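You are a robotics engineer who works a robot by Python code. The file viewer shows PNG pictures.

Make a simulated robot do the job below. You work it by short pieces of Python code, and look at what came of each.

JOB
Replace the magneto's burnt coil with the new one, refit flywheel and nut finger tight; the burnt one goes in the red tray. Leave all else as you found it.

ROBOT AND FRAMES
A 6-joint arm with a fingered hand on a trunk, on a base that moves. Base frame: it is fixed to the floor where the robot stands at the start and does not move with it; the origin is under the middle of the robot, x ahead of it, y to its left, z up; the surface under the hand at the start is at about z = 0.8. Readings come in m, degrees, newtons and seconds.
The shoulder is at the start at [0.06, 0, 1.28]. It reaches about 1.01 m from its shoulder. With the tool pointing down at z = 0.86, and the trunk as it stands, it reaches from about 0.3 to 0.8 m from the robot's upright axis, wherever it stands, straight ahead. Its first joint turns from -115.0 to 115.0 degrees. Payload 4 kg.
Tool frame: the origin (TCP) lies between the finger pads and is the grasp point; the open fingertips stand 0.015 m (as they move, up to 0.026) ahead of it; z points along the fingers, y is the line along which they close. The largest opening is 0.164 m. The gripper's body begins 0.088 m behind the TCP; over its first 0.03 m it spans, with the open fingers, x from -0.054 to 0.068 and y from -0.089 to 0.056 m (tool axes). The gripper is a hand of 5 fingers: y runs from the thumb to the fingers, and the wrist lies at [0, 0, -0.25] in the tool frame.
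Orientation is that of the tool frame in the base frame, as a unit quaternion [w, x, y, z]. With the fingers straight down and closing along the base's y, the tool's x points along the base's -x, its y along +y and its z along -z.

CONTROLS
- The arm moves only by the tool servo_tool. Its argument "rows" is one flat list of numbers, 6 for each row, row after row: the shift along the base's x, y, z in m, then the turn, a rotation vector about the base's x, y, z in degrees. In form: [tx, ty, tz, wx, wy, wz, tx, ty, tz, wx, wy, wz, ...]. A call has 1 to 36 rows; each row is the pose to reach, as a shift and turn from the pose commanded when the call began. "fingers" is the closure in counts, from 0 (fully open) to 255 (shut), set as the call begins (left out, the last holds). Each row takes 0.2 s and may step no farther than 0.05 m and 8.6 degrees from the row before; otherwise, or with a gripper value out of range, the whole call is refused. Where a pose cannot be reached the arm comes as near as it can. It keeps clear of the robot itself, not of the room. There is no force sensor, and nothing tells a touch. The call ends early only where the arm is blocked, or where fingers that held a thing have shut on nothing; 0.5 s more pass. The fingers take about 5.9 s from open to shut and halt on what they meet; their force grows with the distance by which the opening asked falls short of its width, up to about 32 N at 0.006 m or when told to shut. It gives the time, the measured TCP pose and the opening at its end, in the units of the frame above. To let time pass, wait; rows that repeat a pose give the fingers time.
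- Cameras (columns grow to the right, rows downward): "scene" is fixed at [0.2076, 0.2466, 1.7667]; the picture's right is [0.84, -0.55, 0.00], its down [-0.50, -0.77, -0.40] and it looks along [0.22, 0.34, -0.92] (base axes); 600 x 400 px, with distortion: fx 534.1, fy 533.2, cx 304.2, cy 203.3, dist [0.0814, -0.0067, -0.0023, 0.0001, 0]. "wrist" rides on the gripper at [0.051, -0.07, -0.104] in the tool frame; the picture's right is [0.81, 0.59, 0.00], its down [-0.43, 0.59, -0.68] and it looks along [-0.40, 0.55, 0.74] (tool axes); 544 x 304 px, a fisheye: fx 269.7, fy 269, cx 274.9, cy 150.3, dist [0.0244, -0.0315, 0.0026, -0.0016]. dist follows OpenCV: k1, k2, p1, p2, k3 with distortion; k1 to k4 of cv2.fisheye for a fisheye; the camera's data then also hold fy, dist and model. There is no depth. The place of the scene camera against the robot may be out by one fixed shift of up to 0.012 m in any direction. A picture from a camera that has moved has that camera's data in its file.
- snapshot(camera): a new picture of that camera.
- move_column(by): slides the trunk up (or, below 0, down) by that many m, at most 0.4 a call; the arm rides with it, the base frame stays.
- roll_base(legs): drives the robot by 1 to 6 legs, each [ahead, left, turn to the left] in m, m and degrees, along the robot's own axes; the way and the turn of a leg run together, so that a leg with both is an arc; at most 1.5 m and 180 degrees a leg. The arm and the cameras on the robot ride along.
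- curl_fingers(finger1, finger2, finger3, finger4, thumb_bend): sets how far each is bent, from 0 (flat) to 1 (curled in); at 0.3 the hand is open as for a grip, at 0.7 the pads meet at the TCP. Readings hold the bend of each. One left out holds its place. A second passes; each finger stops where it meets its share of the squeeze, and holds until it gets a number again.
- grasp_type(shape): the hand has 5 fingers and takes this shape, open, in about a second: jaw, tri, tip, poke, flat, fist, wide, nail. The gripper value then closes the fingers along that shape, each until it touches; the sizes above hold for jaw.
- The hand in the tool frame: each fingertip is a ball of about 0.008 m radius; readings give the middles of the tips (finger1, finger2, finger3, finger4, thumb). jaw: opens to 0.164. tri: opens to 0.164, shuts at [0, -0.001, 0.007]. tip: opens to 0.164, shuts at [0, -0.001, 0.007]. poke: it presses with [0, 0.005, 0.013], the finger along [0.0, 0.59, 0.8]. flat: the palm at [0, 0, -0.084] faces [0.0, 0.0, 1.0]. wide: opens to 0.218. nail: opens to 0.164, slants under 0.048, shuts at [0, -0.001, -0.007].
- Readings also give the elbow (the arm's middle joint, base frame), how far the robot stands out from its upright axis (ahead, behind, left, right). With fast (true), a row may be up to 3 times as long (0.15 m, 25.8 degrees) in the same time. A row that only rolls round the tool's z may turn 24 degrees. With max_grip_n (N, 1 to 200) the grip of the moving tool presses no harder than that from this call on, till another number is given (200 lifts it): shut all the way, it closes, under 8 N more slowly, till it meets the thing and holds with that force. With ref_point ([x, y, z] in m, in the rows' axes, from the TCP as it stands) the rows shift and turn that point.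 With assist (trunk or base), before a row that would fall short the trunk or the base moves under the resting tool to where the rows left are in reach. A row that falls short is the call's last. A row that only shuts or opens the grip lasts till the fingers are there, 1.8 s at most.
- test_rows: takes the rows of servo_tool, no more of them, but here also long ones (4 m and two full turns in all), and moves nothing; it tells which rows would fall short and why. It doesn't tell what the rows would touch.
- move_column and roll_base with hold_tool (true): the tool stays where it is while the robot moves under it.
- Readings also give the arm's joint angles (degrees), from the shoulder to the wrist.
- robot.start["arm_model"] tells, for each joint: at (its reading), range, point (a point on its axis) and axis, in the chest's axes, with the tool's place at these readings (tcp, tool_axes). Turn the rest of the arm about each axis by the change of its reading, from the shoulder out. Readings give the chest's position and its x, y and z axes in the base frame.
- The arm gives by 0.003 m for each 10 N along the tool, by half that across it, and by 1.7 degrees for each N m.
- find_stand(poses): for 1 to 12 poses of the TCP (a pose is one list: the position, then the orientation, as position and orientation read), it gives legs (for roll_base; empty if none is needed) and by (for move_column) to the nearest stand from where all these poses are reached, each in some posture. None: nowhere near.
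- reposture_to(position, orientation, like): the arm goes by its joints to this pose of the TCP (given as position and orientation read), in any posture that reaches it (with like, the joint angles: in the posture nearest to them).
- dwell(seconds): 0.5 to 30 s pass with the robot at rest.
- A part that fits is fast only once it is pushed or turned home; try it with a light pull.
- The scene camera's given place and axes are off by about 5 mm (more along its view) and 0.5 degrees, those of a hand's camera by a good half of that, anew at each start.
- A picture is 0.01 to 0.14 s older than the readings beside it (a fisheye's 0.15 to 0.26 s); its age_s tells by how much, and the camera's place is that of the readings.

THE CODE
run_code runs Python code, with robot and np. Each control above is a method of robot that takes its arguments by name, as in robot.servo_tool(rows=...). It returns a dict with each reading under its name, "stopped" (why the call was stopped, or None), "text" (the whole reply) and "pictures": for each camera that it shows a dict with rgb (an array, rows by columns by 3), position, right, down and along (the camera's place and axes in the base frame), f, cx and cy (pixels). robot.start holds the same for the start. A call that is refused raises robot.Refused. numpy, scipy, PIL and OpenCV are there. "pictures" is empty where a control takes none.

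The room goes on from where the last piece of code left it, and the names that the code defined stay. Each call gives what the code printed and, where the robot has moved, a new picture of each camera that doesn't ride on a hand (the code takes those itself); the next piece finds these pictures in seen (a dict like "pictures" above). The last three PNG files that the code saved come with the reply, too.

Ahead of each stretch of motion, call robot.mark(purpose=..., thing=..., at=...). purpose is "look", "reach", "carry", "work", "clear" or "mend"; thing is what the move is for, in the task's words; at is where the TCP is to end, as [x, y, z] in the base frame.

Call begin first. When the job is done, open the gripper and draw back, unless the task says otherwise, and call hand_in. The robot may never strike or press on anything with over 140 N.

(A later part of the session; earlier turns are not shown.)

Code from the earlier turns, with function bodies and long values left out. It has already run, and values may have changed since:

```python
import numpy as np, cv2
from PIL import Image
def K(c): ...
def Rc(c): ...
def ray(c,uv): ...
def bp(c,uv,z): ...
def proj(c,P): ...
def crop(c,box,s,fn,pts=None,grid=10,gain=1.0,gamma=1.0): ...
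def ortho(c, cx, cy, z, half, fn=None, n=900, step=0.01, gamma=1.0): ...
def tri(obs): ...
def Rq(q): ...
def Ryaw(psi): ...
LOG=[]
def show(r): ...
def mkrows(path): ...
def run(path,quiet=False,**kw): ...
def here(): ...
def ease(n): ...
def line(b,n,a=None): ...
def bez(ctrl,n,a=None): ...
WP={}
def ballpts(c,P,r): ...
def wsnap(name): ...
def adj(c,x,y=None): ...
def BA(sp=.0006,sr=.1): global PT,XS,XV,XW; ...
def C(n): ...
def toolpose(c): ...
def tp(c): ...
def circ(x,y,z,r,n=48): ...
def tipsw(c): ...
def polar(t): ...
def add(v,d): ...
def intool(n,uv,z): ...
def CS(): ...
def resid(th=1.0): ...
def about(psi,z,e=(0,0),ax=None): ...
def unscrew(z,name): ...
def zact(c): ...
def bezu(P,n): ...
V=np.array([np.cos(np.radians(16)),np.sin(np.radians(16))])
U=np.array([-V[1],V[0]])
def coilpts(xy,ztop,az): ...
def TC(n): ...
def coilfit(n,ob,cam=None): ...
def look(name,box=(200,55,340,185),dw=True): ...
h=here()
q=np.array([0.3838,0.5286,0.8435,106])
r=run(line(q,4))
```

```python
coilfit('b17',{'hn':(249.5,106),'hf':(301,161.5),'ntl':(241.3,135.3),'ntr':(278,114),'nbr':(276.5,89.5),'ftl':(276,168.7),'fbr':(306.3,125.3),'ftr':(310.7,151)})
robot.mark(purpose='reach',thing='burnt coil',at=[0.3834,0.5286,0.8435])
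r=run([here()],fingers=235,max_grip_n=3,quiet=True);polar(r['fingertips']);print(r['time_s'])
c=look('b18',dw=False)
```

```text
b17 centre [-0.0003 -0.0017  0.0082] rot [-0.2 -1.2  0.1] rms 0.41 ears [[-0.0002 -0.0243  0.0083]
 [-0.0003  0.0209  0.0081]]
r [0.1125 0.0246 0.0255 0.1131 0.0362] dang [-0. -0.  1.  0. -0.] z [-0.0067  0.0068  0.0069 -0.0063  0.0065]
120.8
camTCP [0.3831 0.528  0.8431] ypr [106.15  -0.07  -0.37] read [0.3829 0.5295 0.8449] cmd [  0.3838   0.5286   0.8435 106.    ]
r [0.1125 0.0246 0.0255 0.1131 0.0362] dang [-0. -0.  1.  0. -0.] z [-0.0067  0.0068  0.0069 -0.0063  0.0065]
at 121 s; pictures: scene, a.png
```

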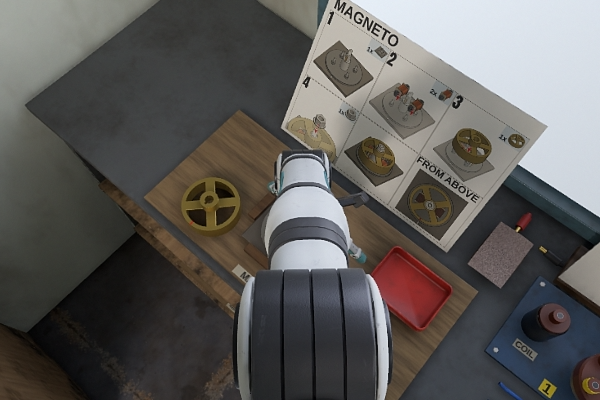

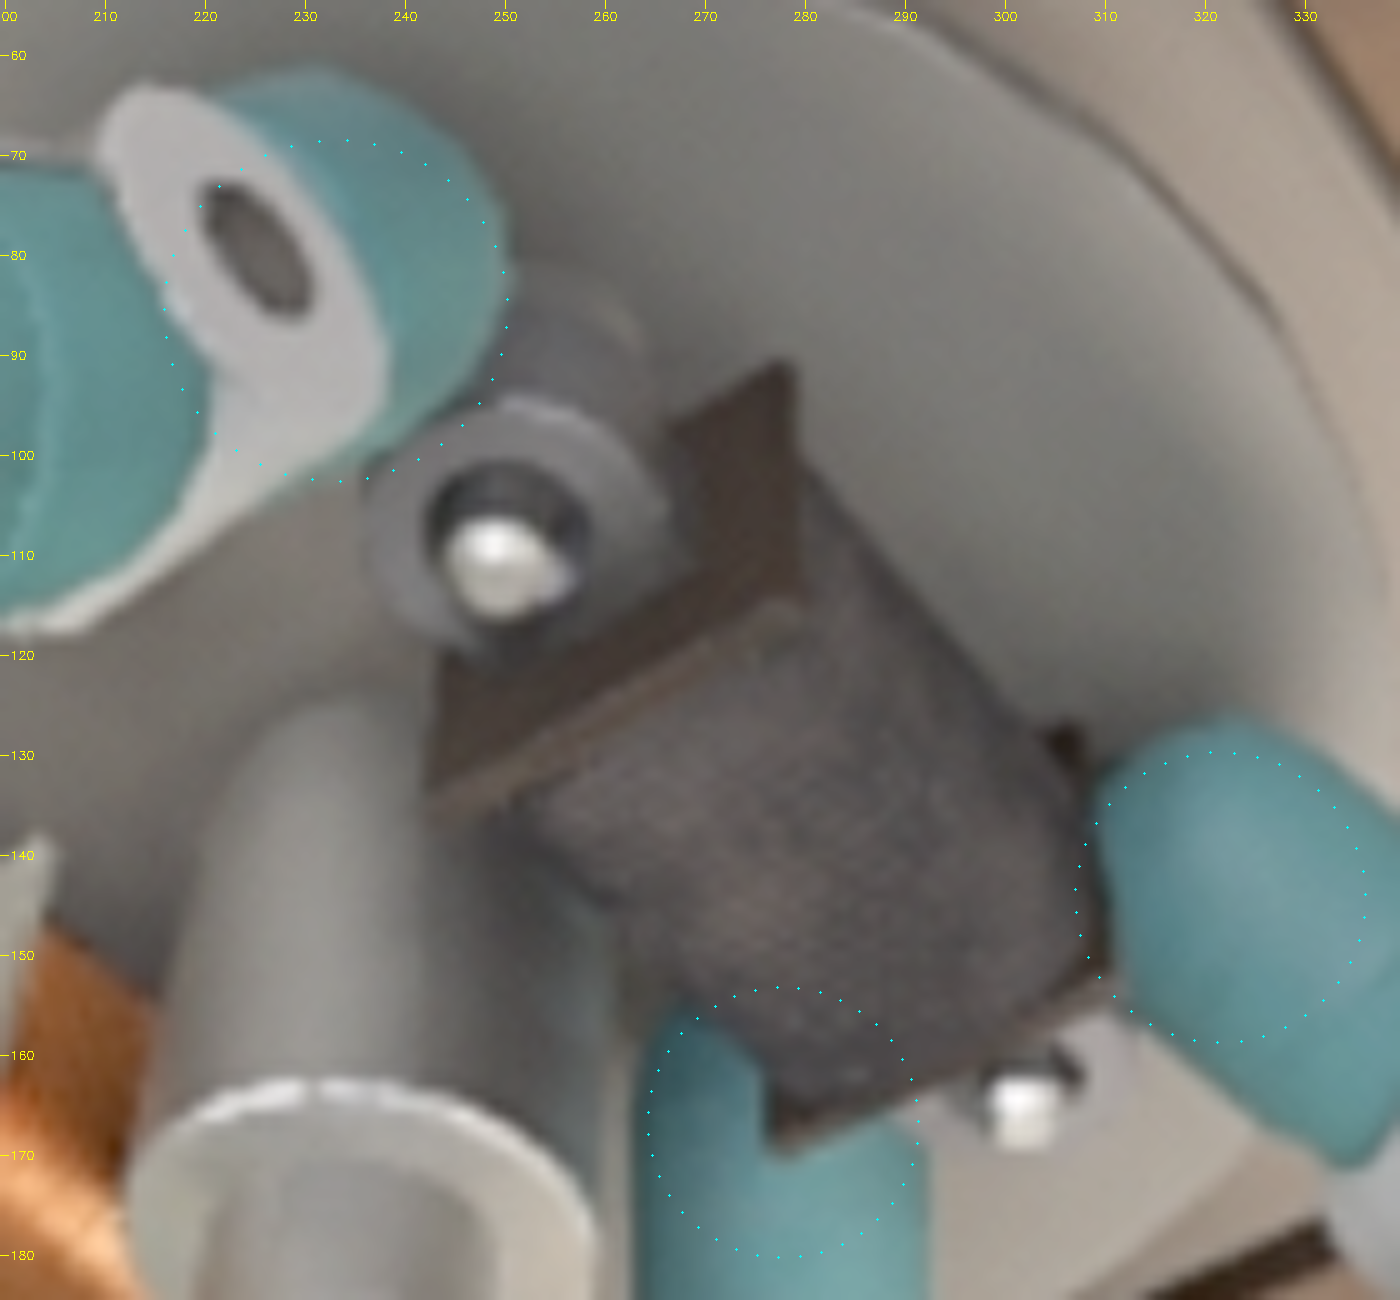

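```python
r=run([here()]*3,max_grip_n=16,quiet=True);print(r['time_s'])
c=look('b19',dw=False)
```

```text
121.9
camTCP [0.3829 0.5285 0.843 ] ypr [106.24  -0.08  -0.34] read [0.3827 0.53   0.8448] cmd [  0.3838   0.5286   0.8435 106.    ]
r [0.0943 0.0246 0.0231 0.0961 0.0354] dang [ 0. -0.  0. -0.  1.] z [0.0037 0.0068 0.0059 0.0049 0.0076]
at 122 s; pictures: scene, a.png
```

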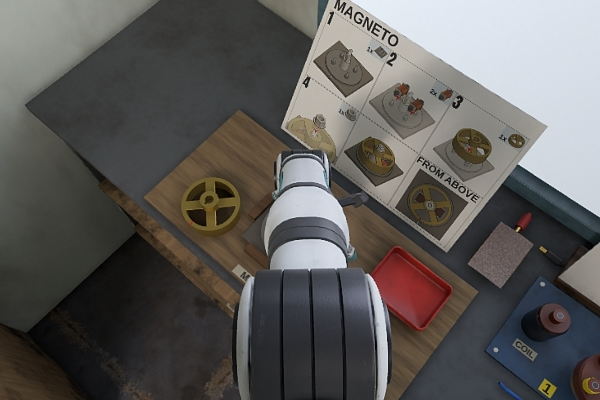

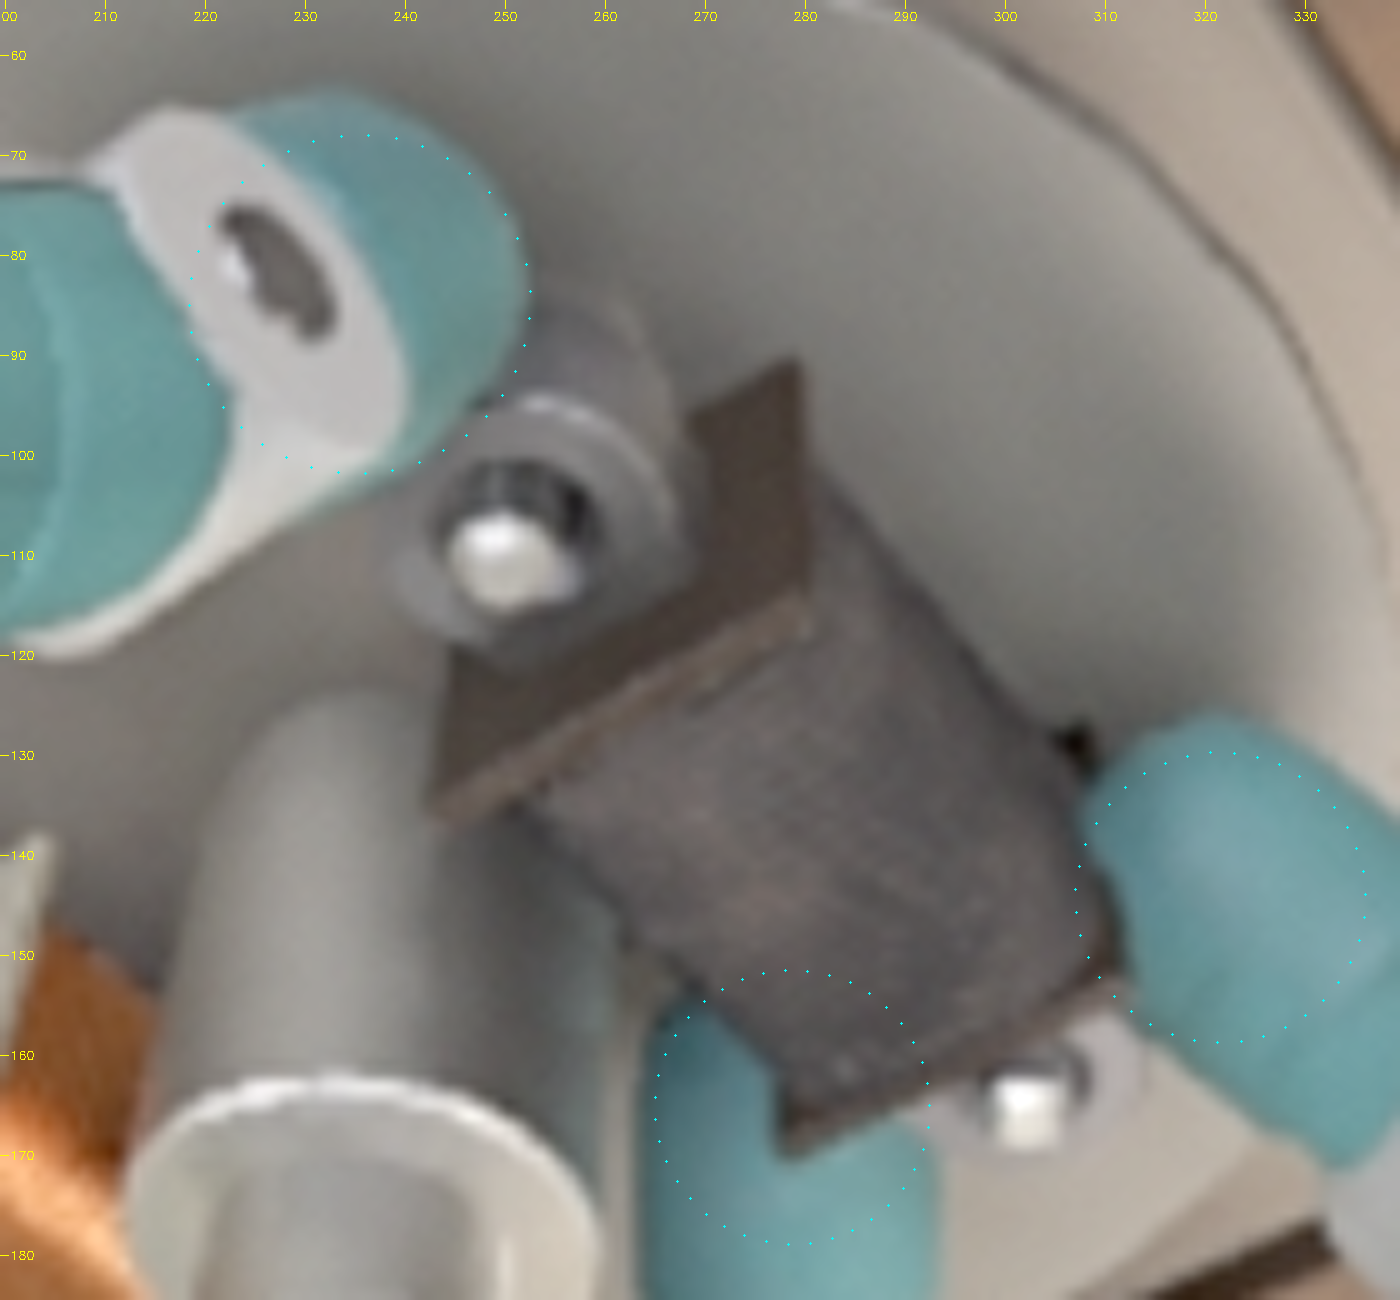

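```python
robot.mark(purpose='carry',thing='burnt coil',at=[0.498,0.351,0.834])
h=here();q=h+[0,0,.019,0]
r=run(line(q,6)+[q,q])
c=look('b20',dw=False)
crop(c,(0,0,544,304),3,'c.png',pts=proj(C('b20'),list(PT.values())),grid=20)
```

```text
t 123.6 pos [0.3842, 0.5287, 0.8629] cmd [0.3838 0.5286 0.8625] 106.0 yaw,tilt [106.01   0.07  -0.09] w 0.0429 stop None
  j [-58.4, 63.1, 0.0, 77.8, 0.1, 39.1, -137.6] bend [0.27, 0.62, 0.63, 0.27, 0.57]
  tips [[0.0907, -0.0289, 0.005], [0.0146, 0.0206, 0.0068], [-0.0137, 0.0192, 0.0062], [-0.0891, -0.0293, 0.0056], [0.0004, -0.0354, 0.0076]]
camTCP [0.3836 0.5292 0.8624] ypr [106.07   0.02  -0.36] read [0.3842 0.5287 0.8629] cmd [  0.3838   0.5286   0.8625 106.    ]
r [0.0952 0.0252 0.0236 0.0938 0.0354] dang [ 0.  1. -0.  0.  1.] z [0.005  0.0068 0.0062 0.0056 0.0076]
at 124 s; pictures: scene, a.png, c.png
```

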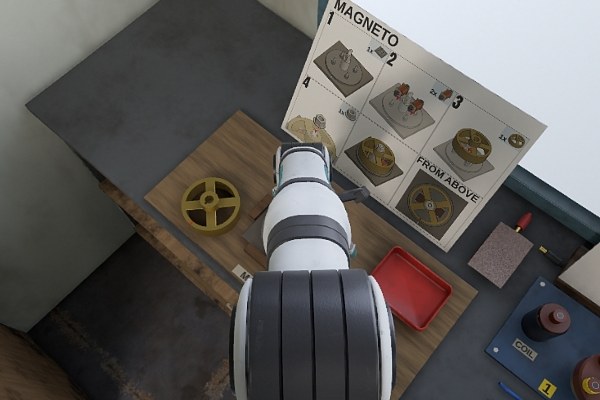

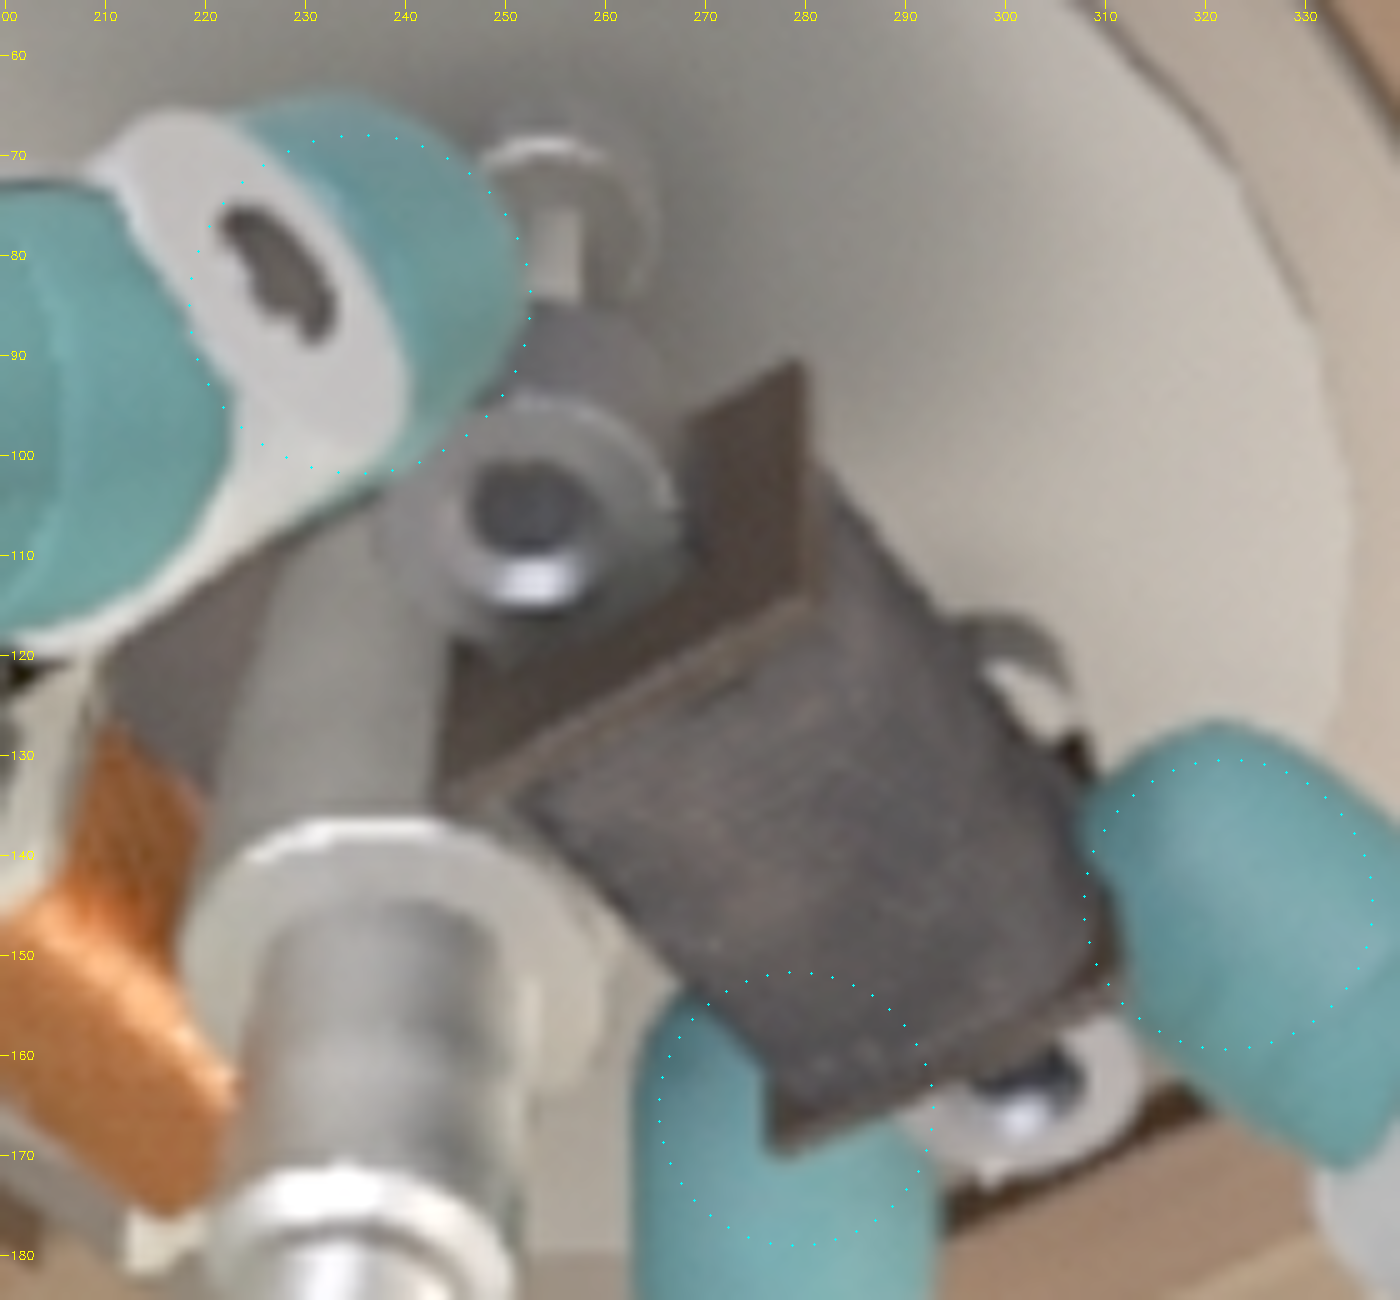

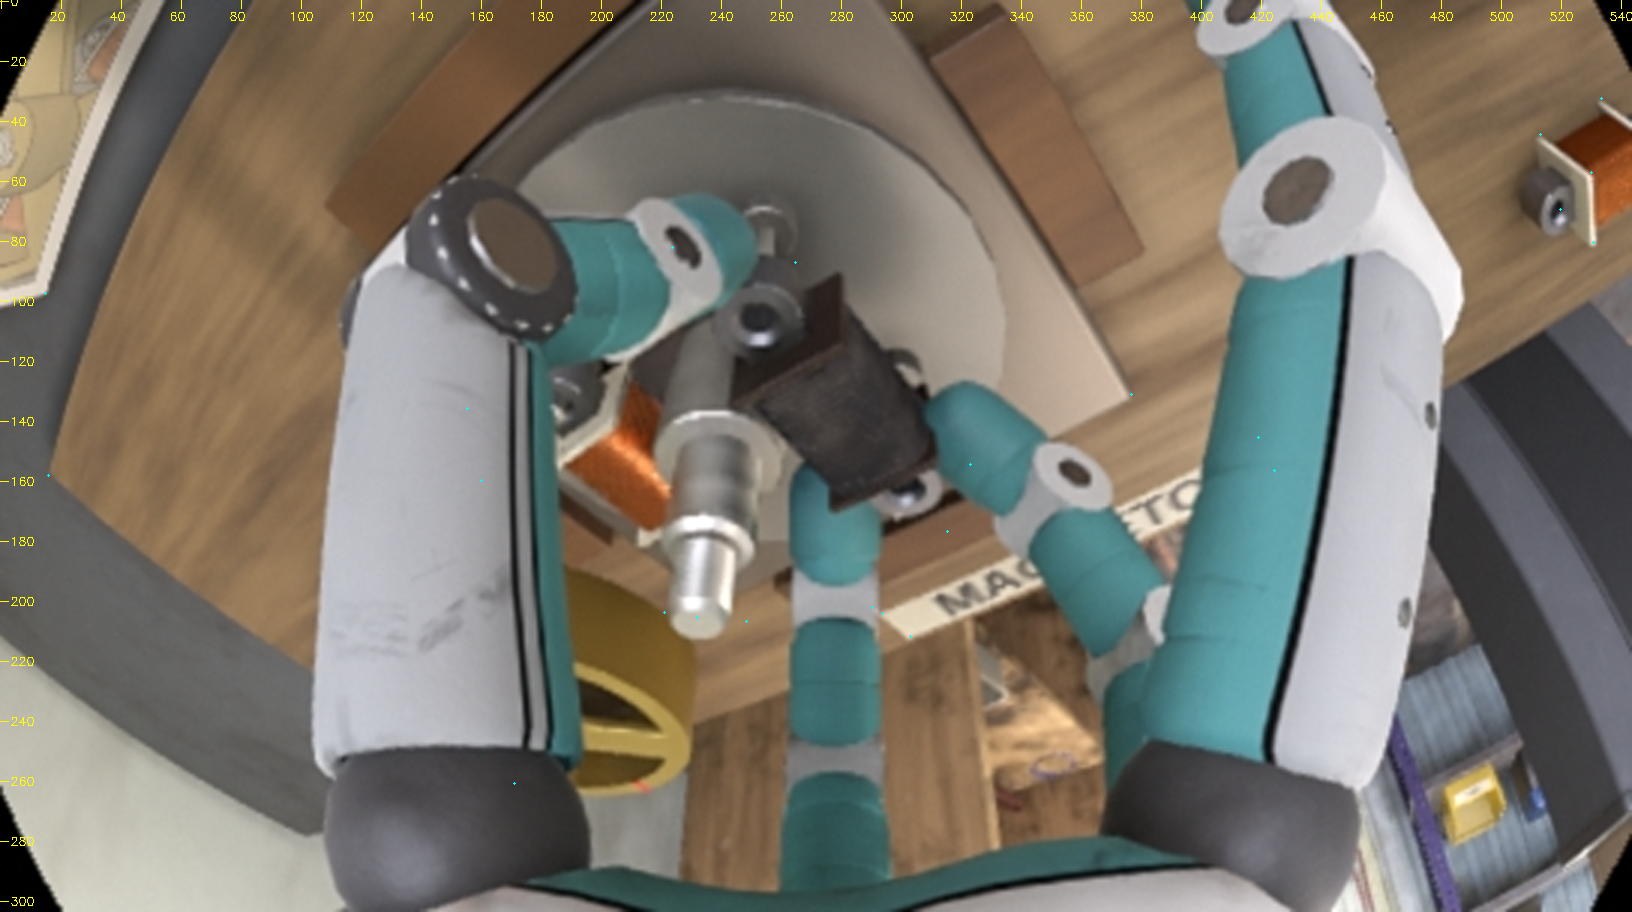

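```python
xb=coilfit('b20',{'hn':(252,107.7),'hf':(301.7,163),'ntl':(243.3,136.3),'ntr':(280,115.3),'nbr':(279,90.7),'ftl':(276.7,170),'fbr':(307,127.5),'ftr':(311,152.5)})
crop(WP['n3'],(420,50,544,190),8,'a.png')
ortho(CS(),.52,.34,.835,.16,'b.png',n=1100,step=.02)
ortho(C('n3'),.52,.34,.835,.16,'c.png',n=1100,step=.02)
```

```text
b20 centre [-0.0006 -0.0001  0.0088] rot [-0.7 -1.2  1.1] rms 0.48 ears [[-0.0002 -0.0227  0.0091]
 [-0.001   0.0225  0.0086]]
at 124 s; pictures: a.png, b.png, c.png
```

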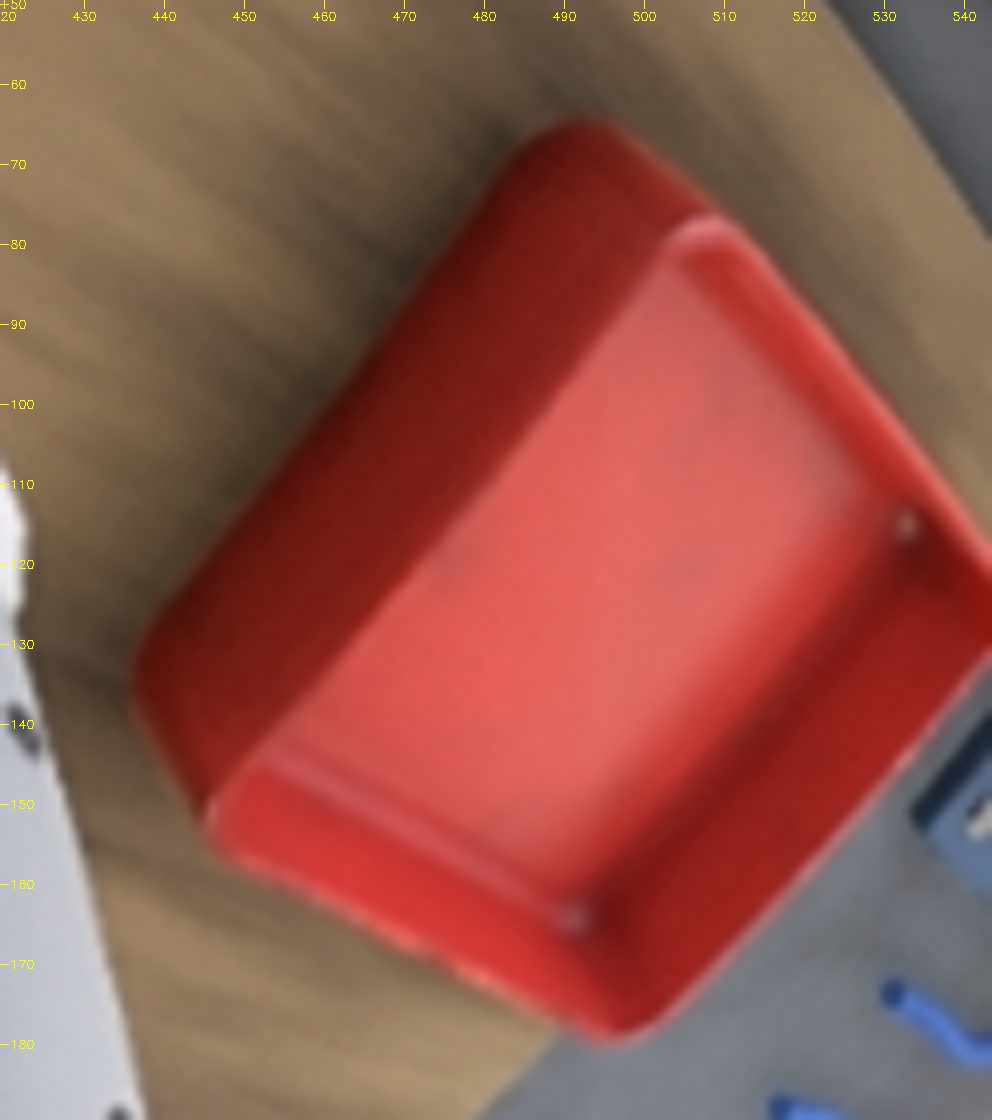

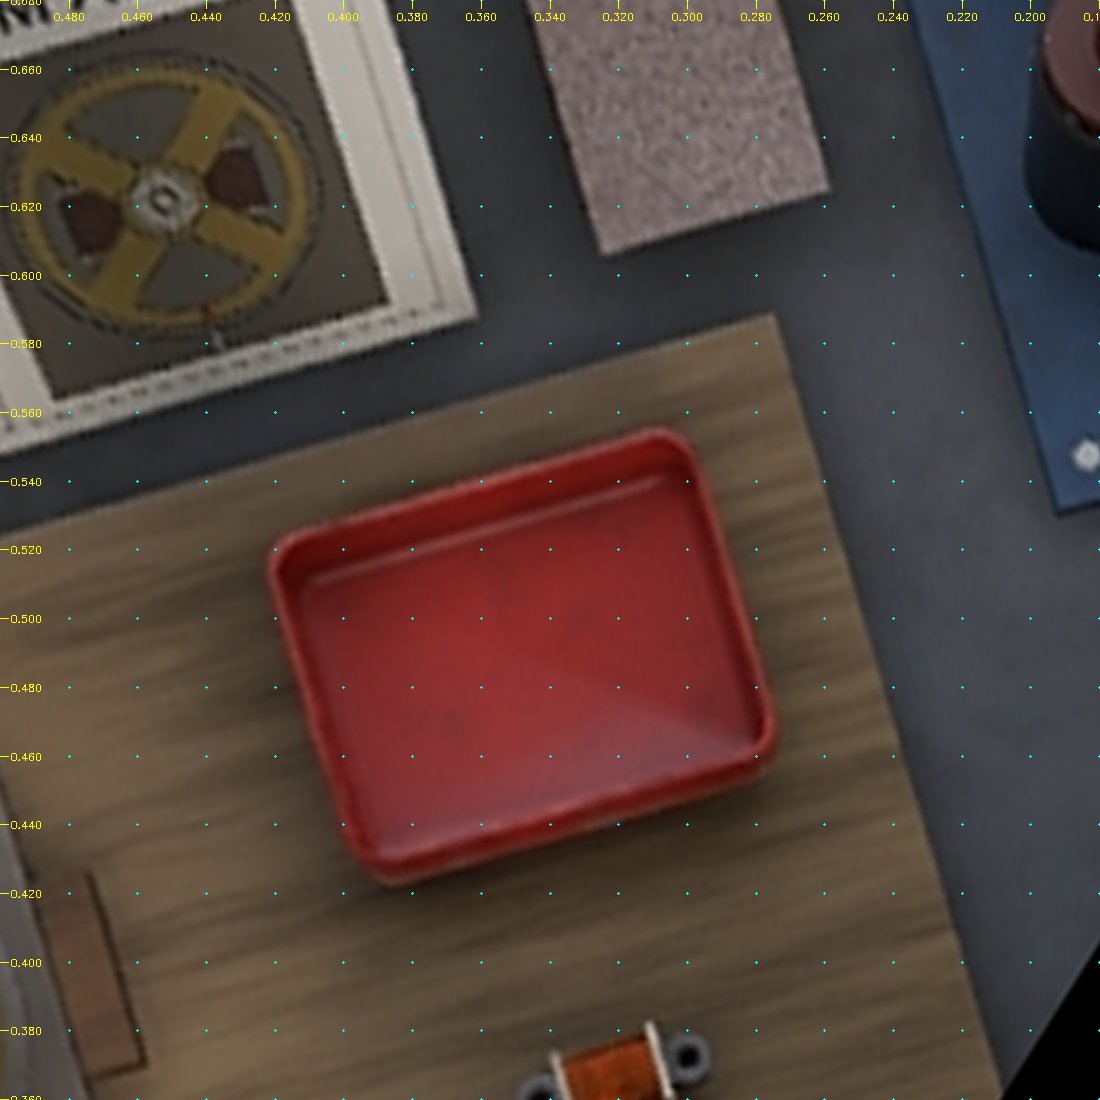

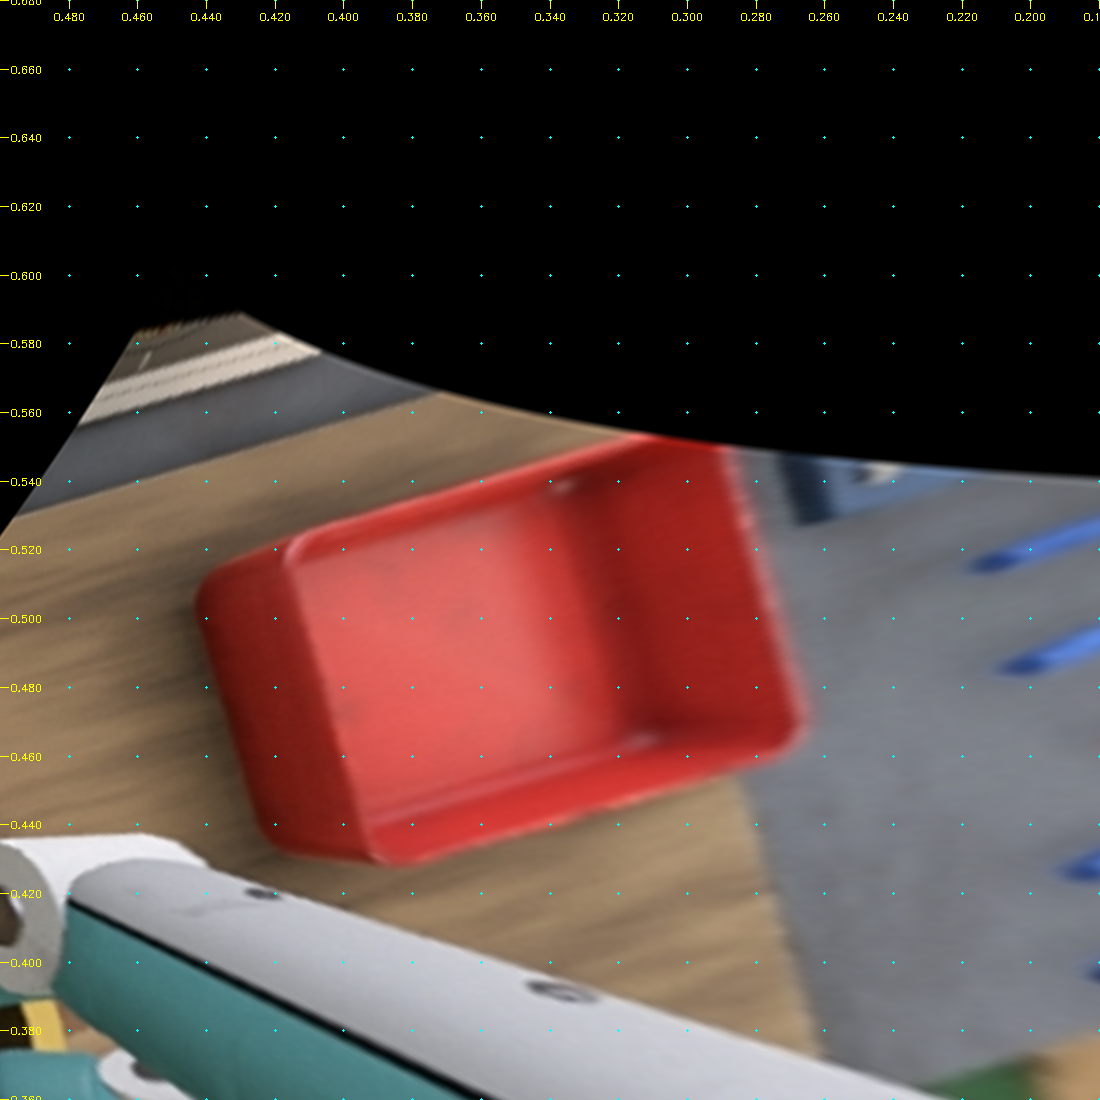

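```python
TP_=np.array([0.490,0.348])-0.004*V+0.005*U
robot.mark(purpose='carry',thing='burnt coil',at=[*map(float,TP_),0.832])
h=here()
path=[h+np.r_[-U*d,dz,0] for d,dz in((.0003,.005),(.001,.015),(.003,.028),(.006,.042))]
q=about(16,0.862,ax=TP_)
path+=bezu([path[-1],h+np.r_[-U*.02,.10,-26],about(26,0.96,ax=TP_),about(16,0.90,ax=TP_),q],18)
path+=[about(16,z,ax=TP_) for z in(.852,.843,.837,.833,.831,.831)]
print(np.abs(np.diff(np.array(path),axis=0)).max(0))
r=run(path)
c=look('t1',dw=False)
crop(c,(0,0,544,304),3,'c.png',pts=proj(C('t1'),list(PT.values())),grid=20)
```

```text
[0.0096 0.0165 0.014  7.8047]
t 129.3 pos [0.4846, 0.3526, 0.8321] cmd [0.4843 0.3509 0.831 ] 16.0 yaw,tilt [15.98 -0.23  0.03] w 0.0431 stop None
  j [-39.6, 59.8, 0.0, 92.3, 0.1, 27.6, -66.6] bend [0.27, 0.62, 0.63, 0.27, 0.57]
  tips [[0.0907, -0.0289, 0.005], [0.0151, 0.0185, 0.0066], [-0.0124, 0.0191, 0.0054], [-0.0891, -0.0293, 0.0056], [0.0004, -0.0354, 0.0076]]
camTCP [0.4827 0.3512 0.8317] ypr [16.18  0.11  0.05] read [0.4846 0.3526 0.8321] cmd [ 0.4843  0.3509  0.831  16.    ]
r [0.0952 0.0239 0.0228 0.0938 0.0354] dang [ 0. -3. -3.  0.  1.] z [0.005  0.0066 0.0054 0.0056 0.0076]
at 129 s; pictures: scene, a.png, c.png
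```

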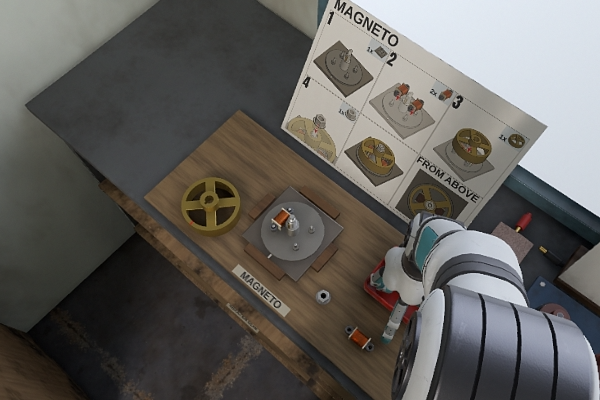

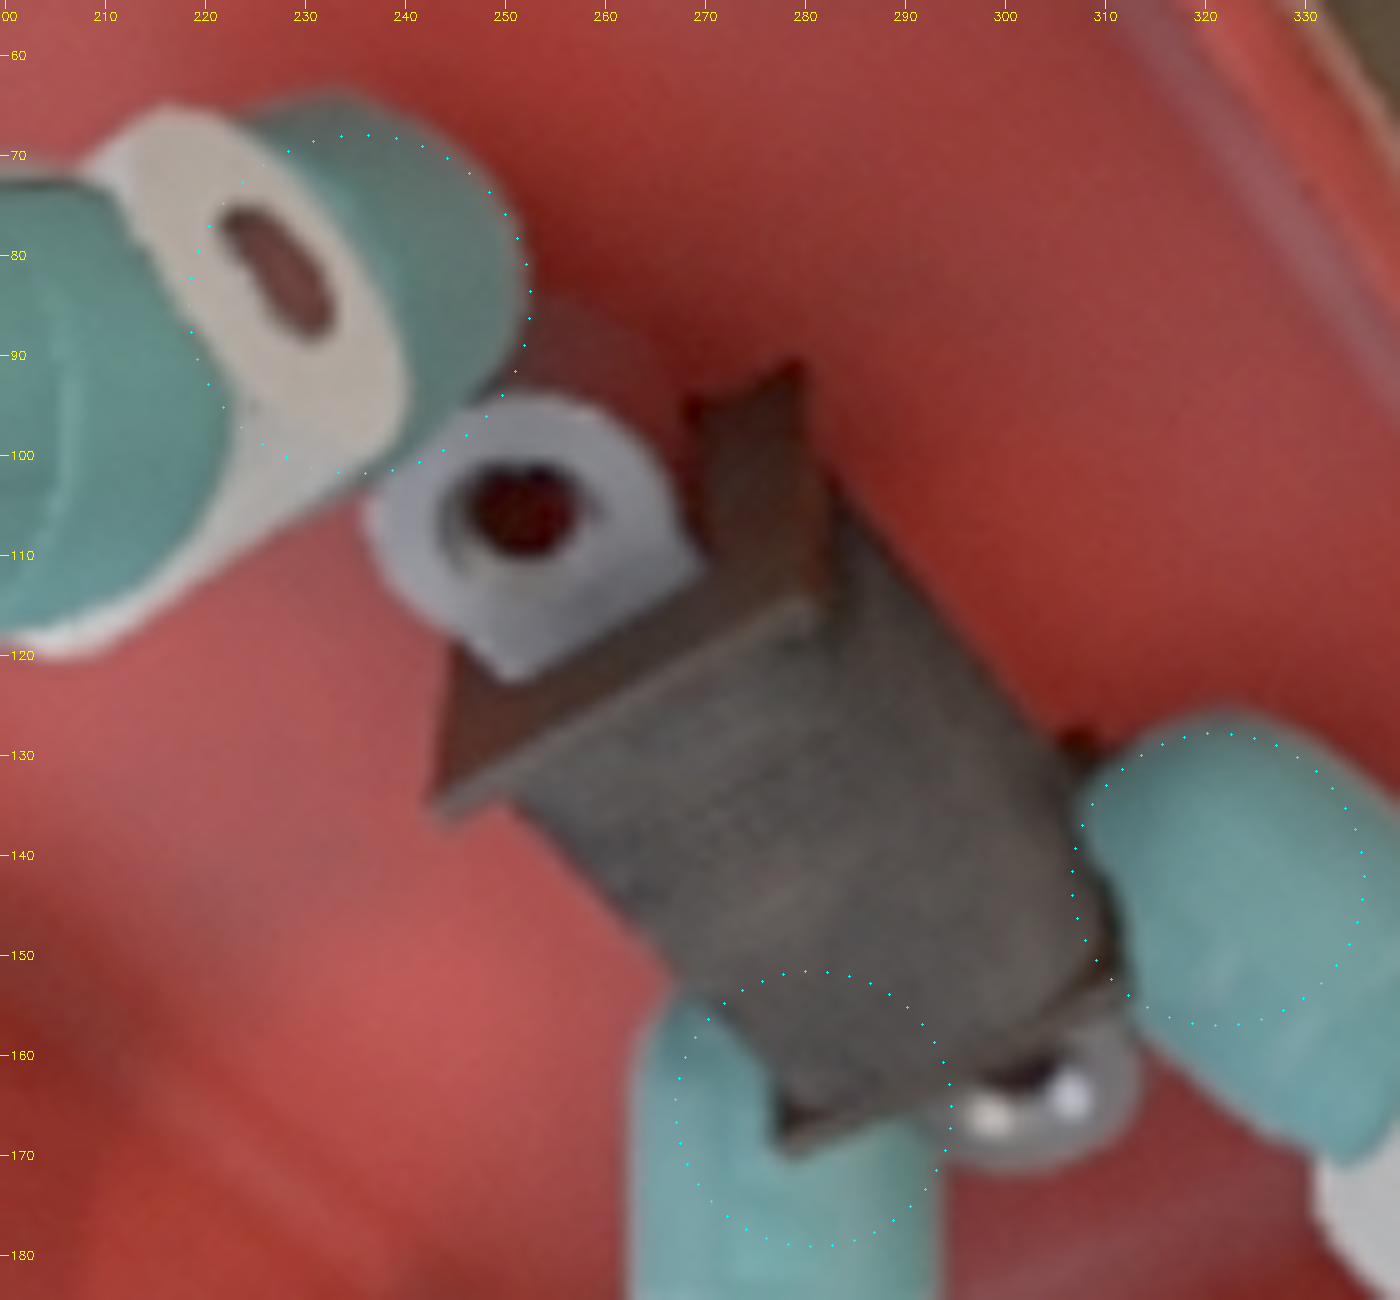

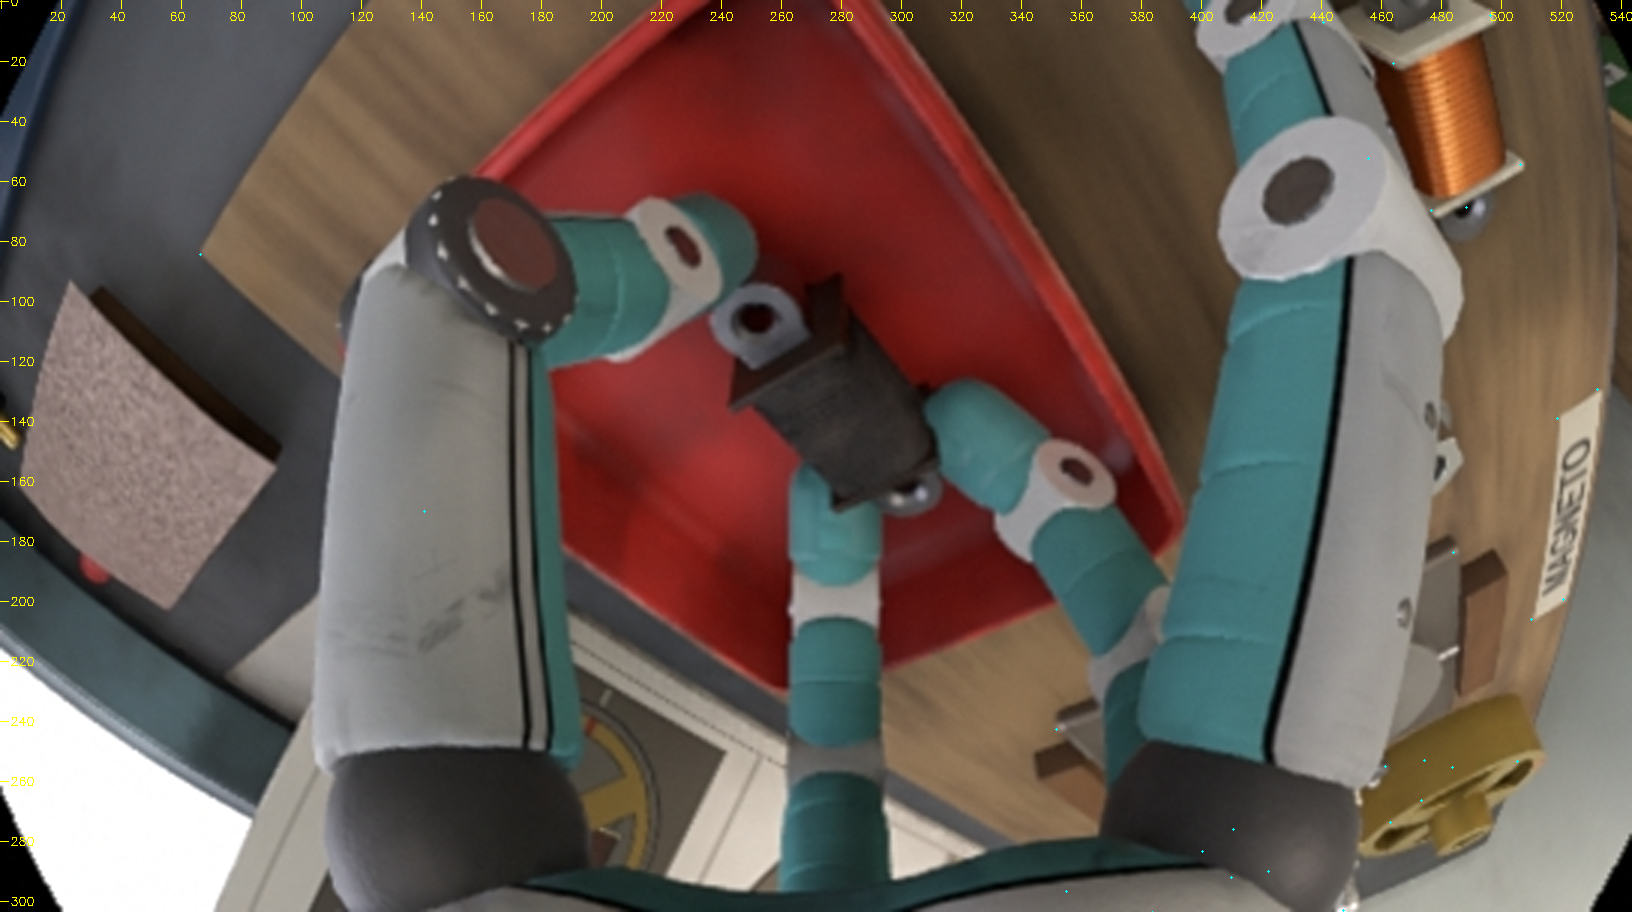

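```python
S2=adj(dict(seen['scene']),XS)
robot.mark(purpose='clear',thing='burnt coil',at=[*map(float,TP_),0.831])
q=here()+[0,0,-.001,0]
r=run([q]*4,fingers=212,quiet=True);polar(r['fingertips']);print(r['width'],r['bend'])
c=wsnap('t2');tp(c)
r=run([q],fingers=160,quiet=True)
c=look('t3',dw=False)
Image.fromarray(np.hstack([crop(WP[n],(200,55,340,185),6,None,gamma=.65) for n in('t2','t3')])).save('a.png')
crop(S2,(255,190,335,270),14,'b.png',gamma=.7)
crop(c,(0,0,544,304),3,'c.png',pts=proj(C('t3'),list(PT.values())),grid=20)
```

```text
r [0.0952 0.0239 0.0228 0.0938 0.0354] dang [ 0. -3. -3.  0.  1.] z [0.005  0.0066 0.0054 0.0056 0.0076]
0.0431 [0.27, 0.62, 0.63, 0.27, 0.57]
camTCP [0.4832 0.3515 0.8314] ypr [16.18  0.12  0.05] read [0.4851 0.3529 0.8318] cmd [ 0.4843  0.3509  0.83   16.    ]
camTCP [0.4823 0.3524 0.8313] ypr [16.32  0.05  0.05] read [0.4832 0.3521 0.8311] cmd [ 0.4843  0.3509  0.83   16.    ]
r [0.1181 0.0366 0.0365 0.1178 0.0379] dang [-0. -0.  1.  0.  0.] z [-0.0097  0.0073  0.0062 -0.0102  0.0059]
at 133 s; pictures: scene, a.png, b.png, c.png
```

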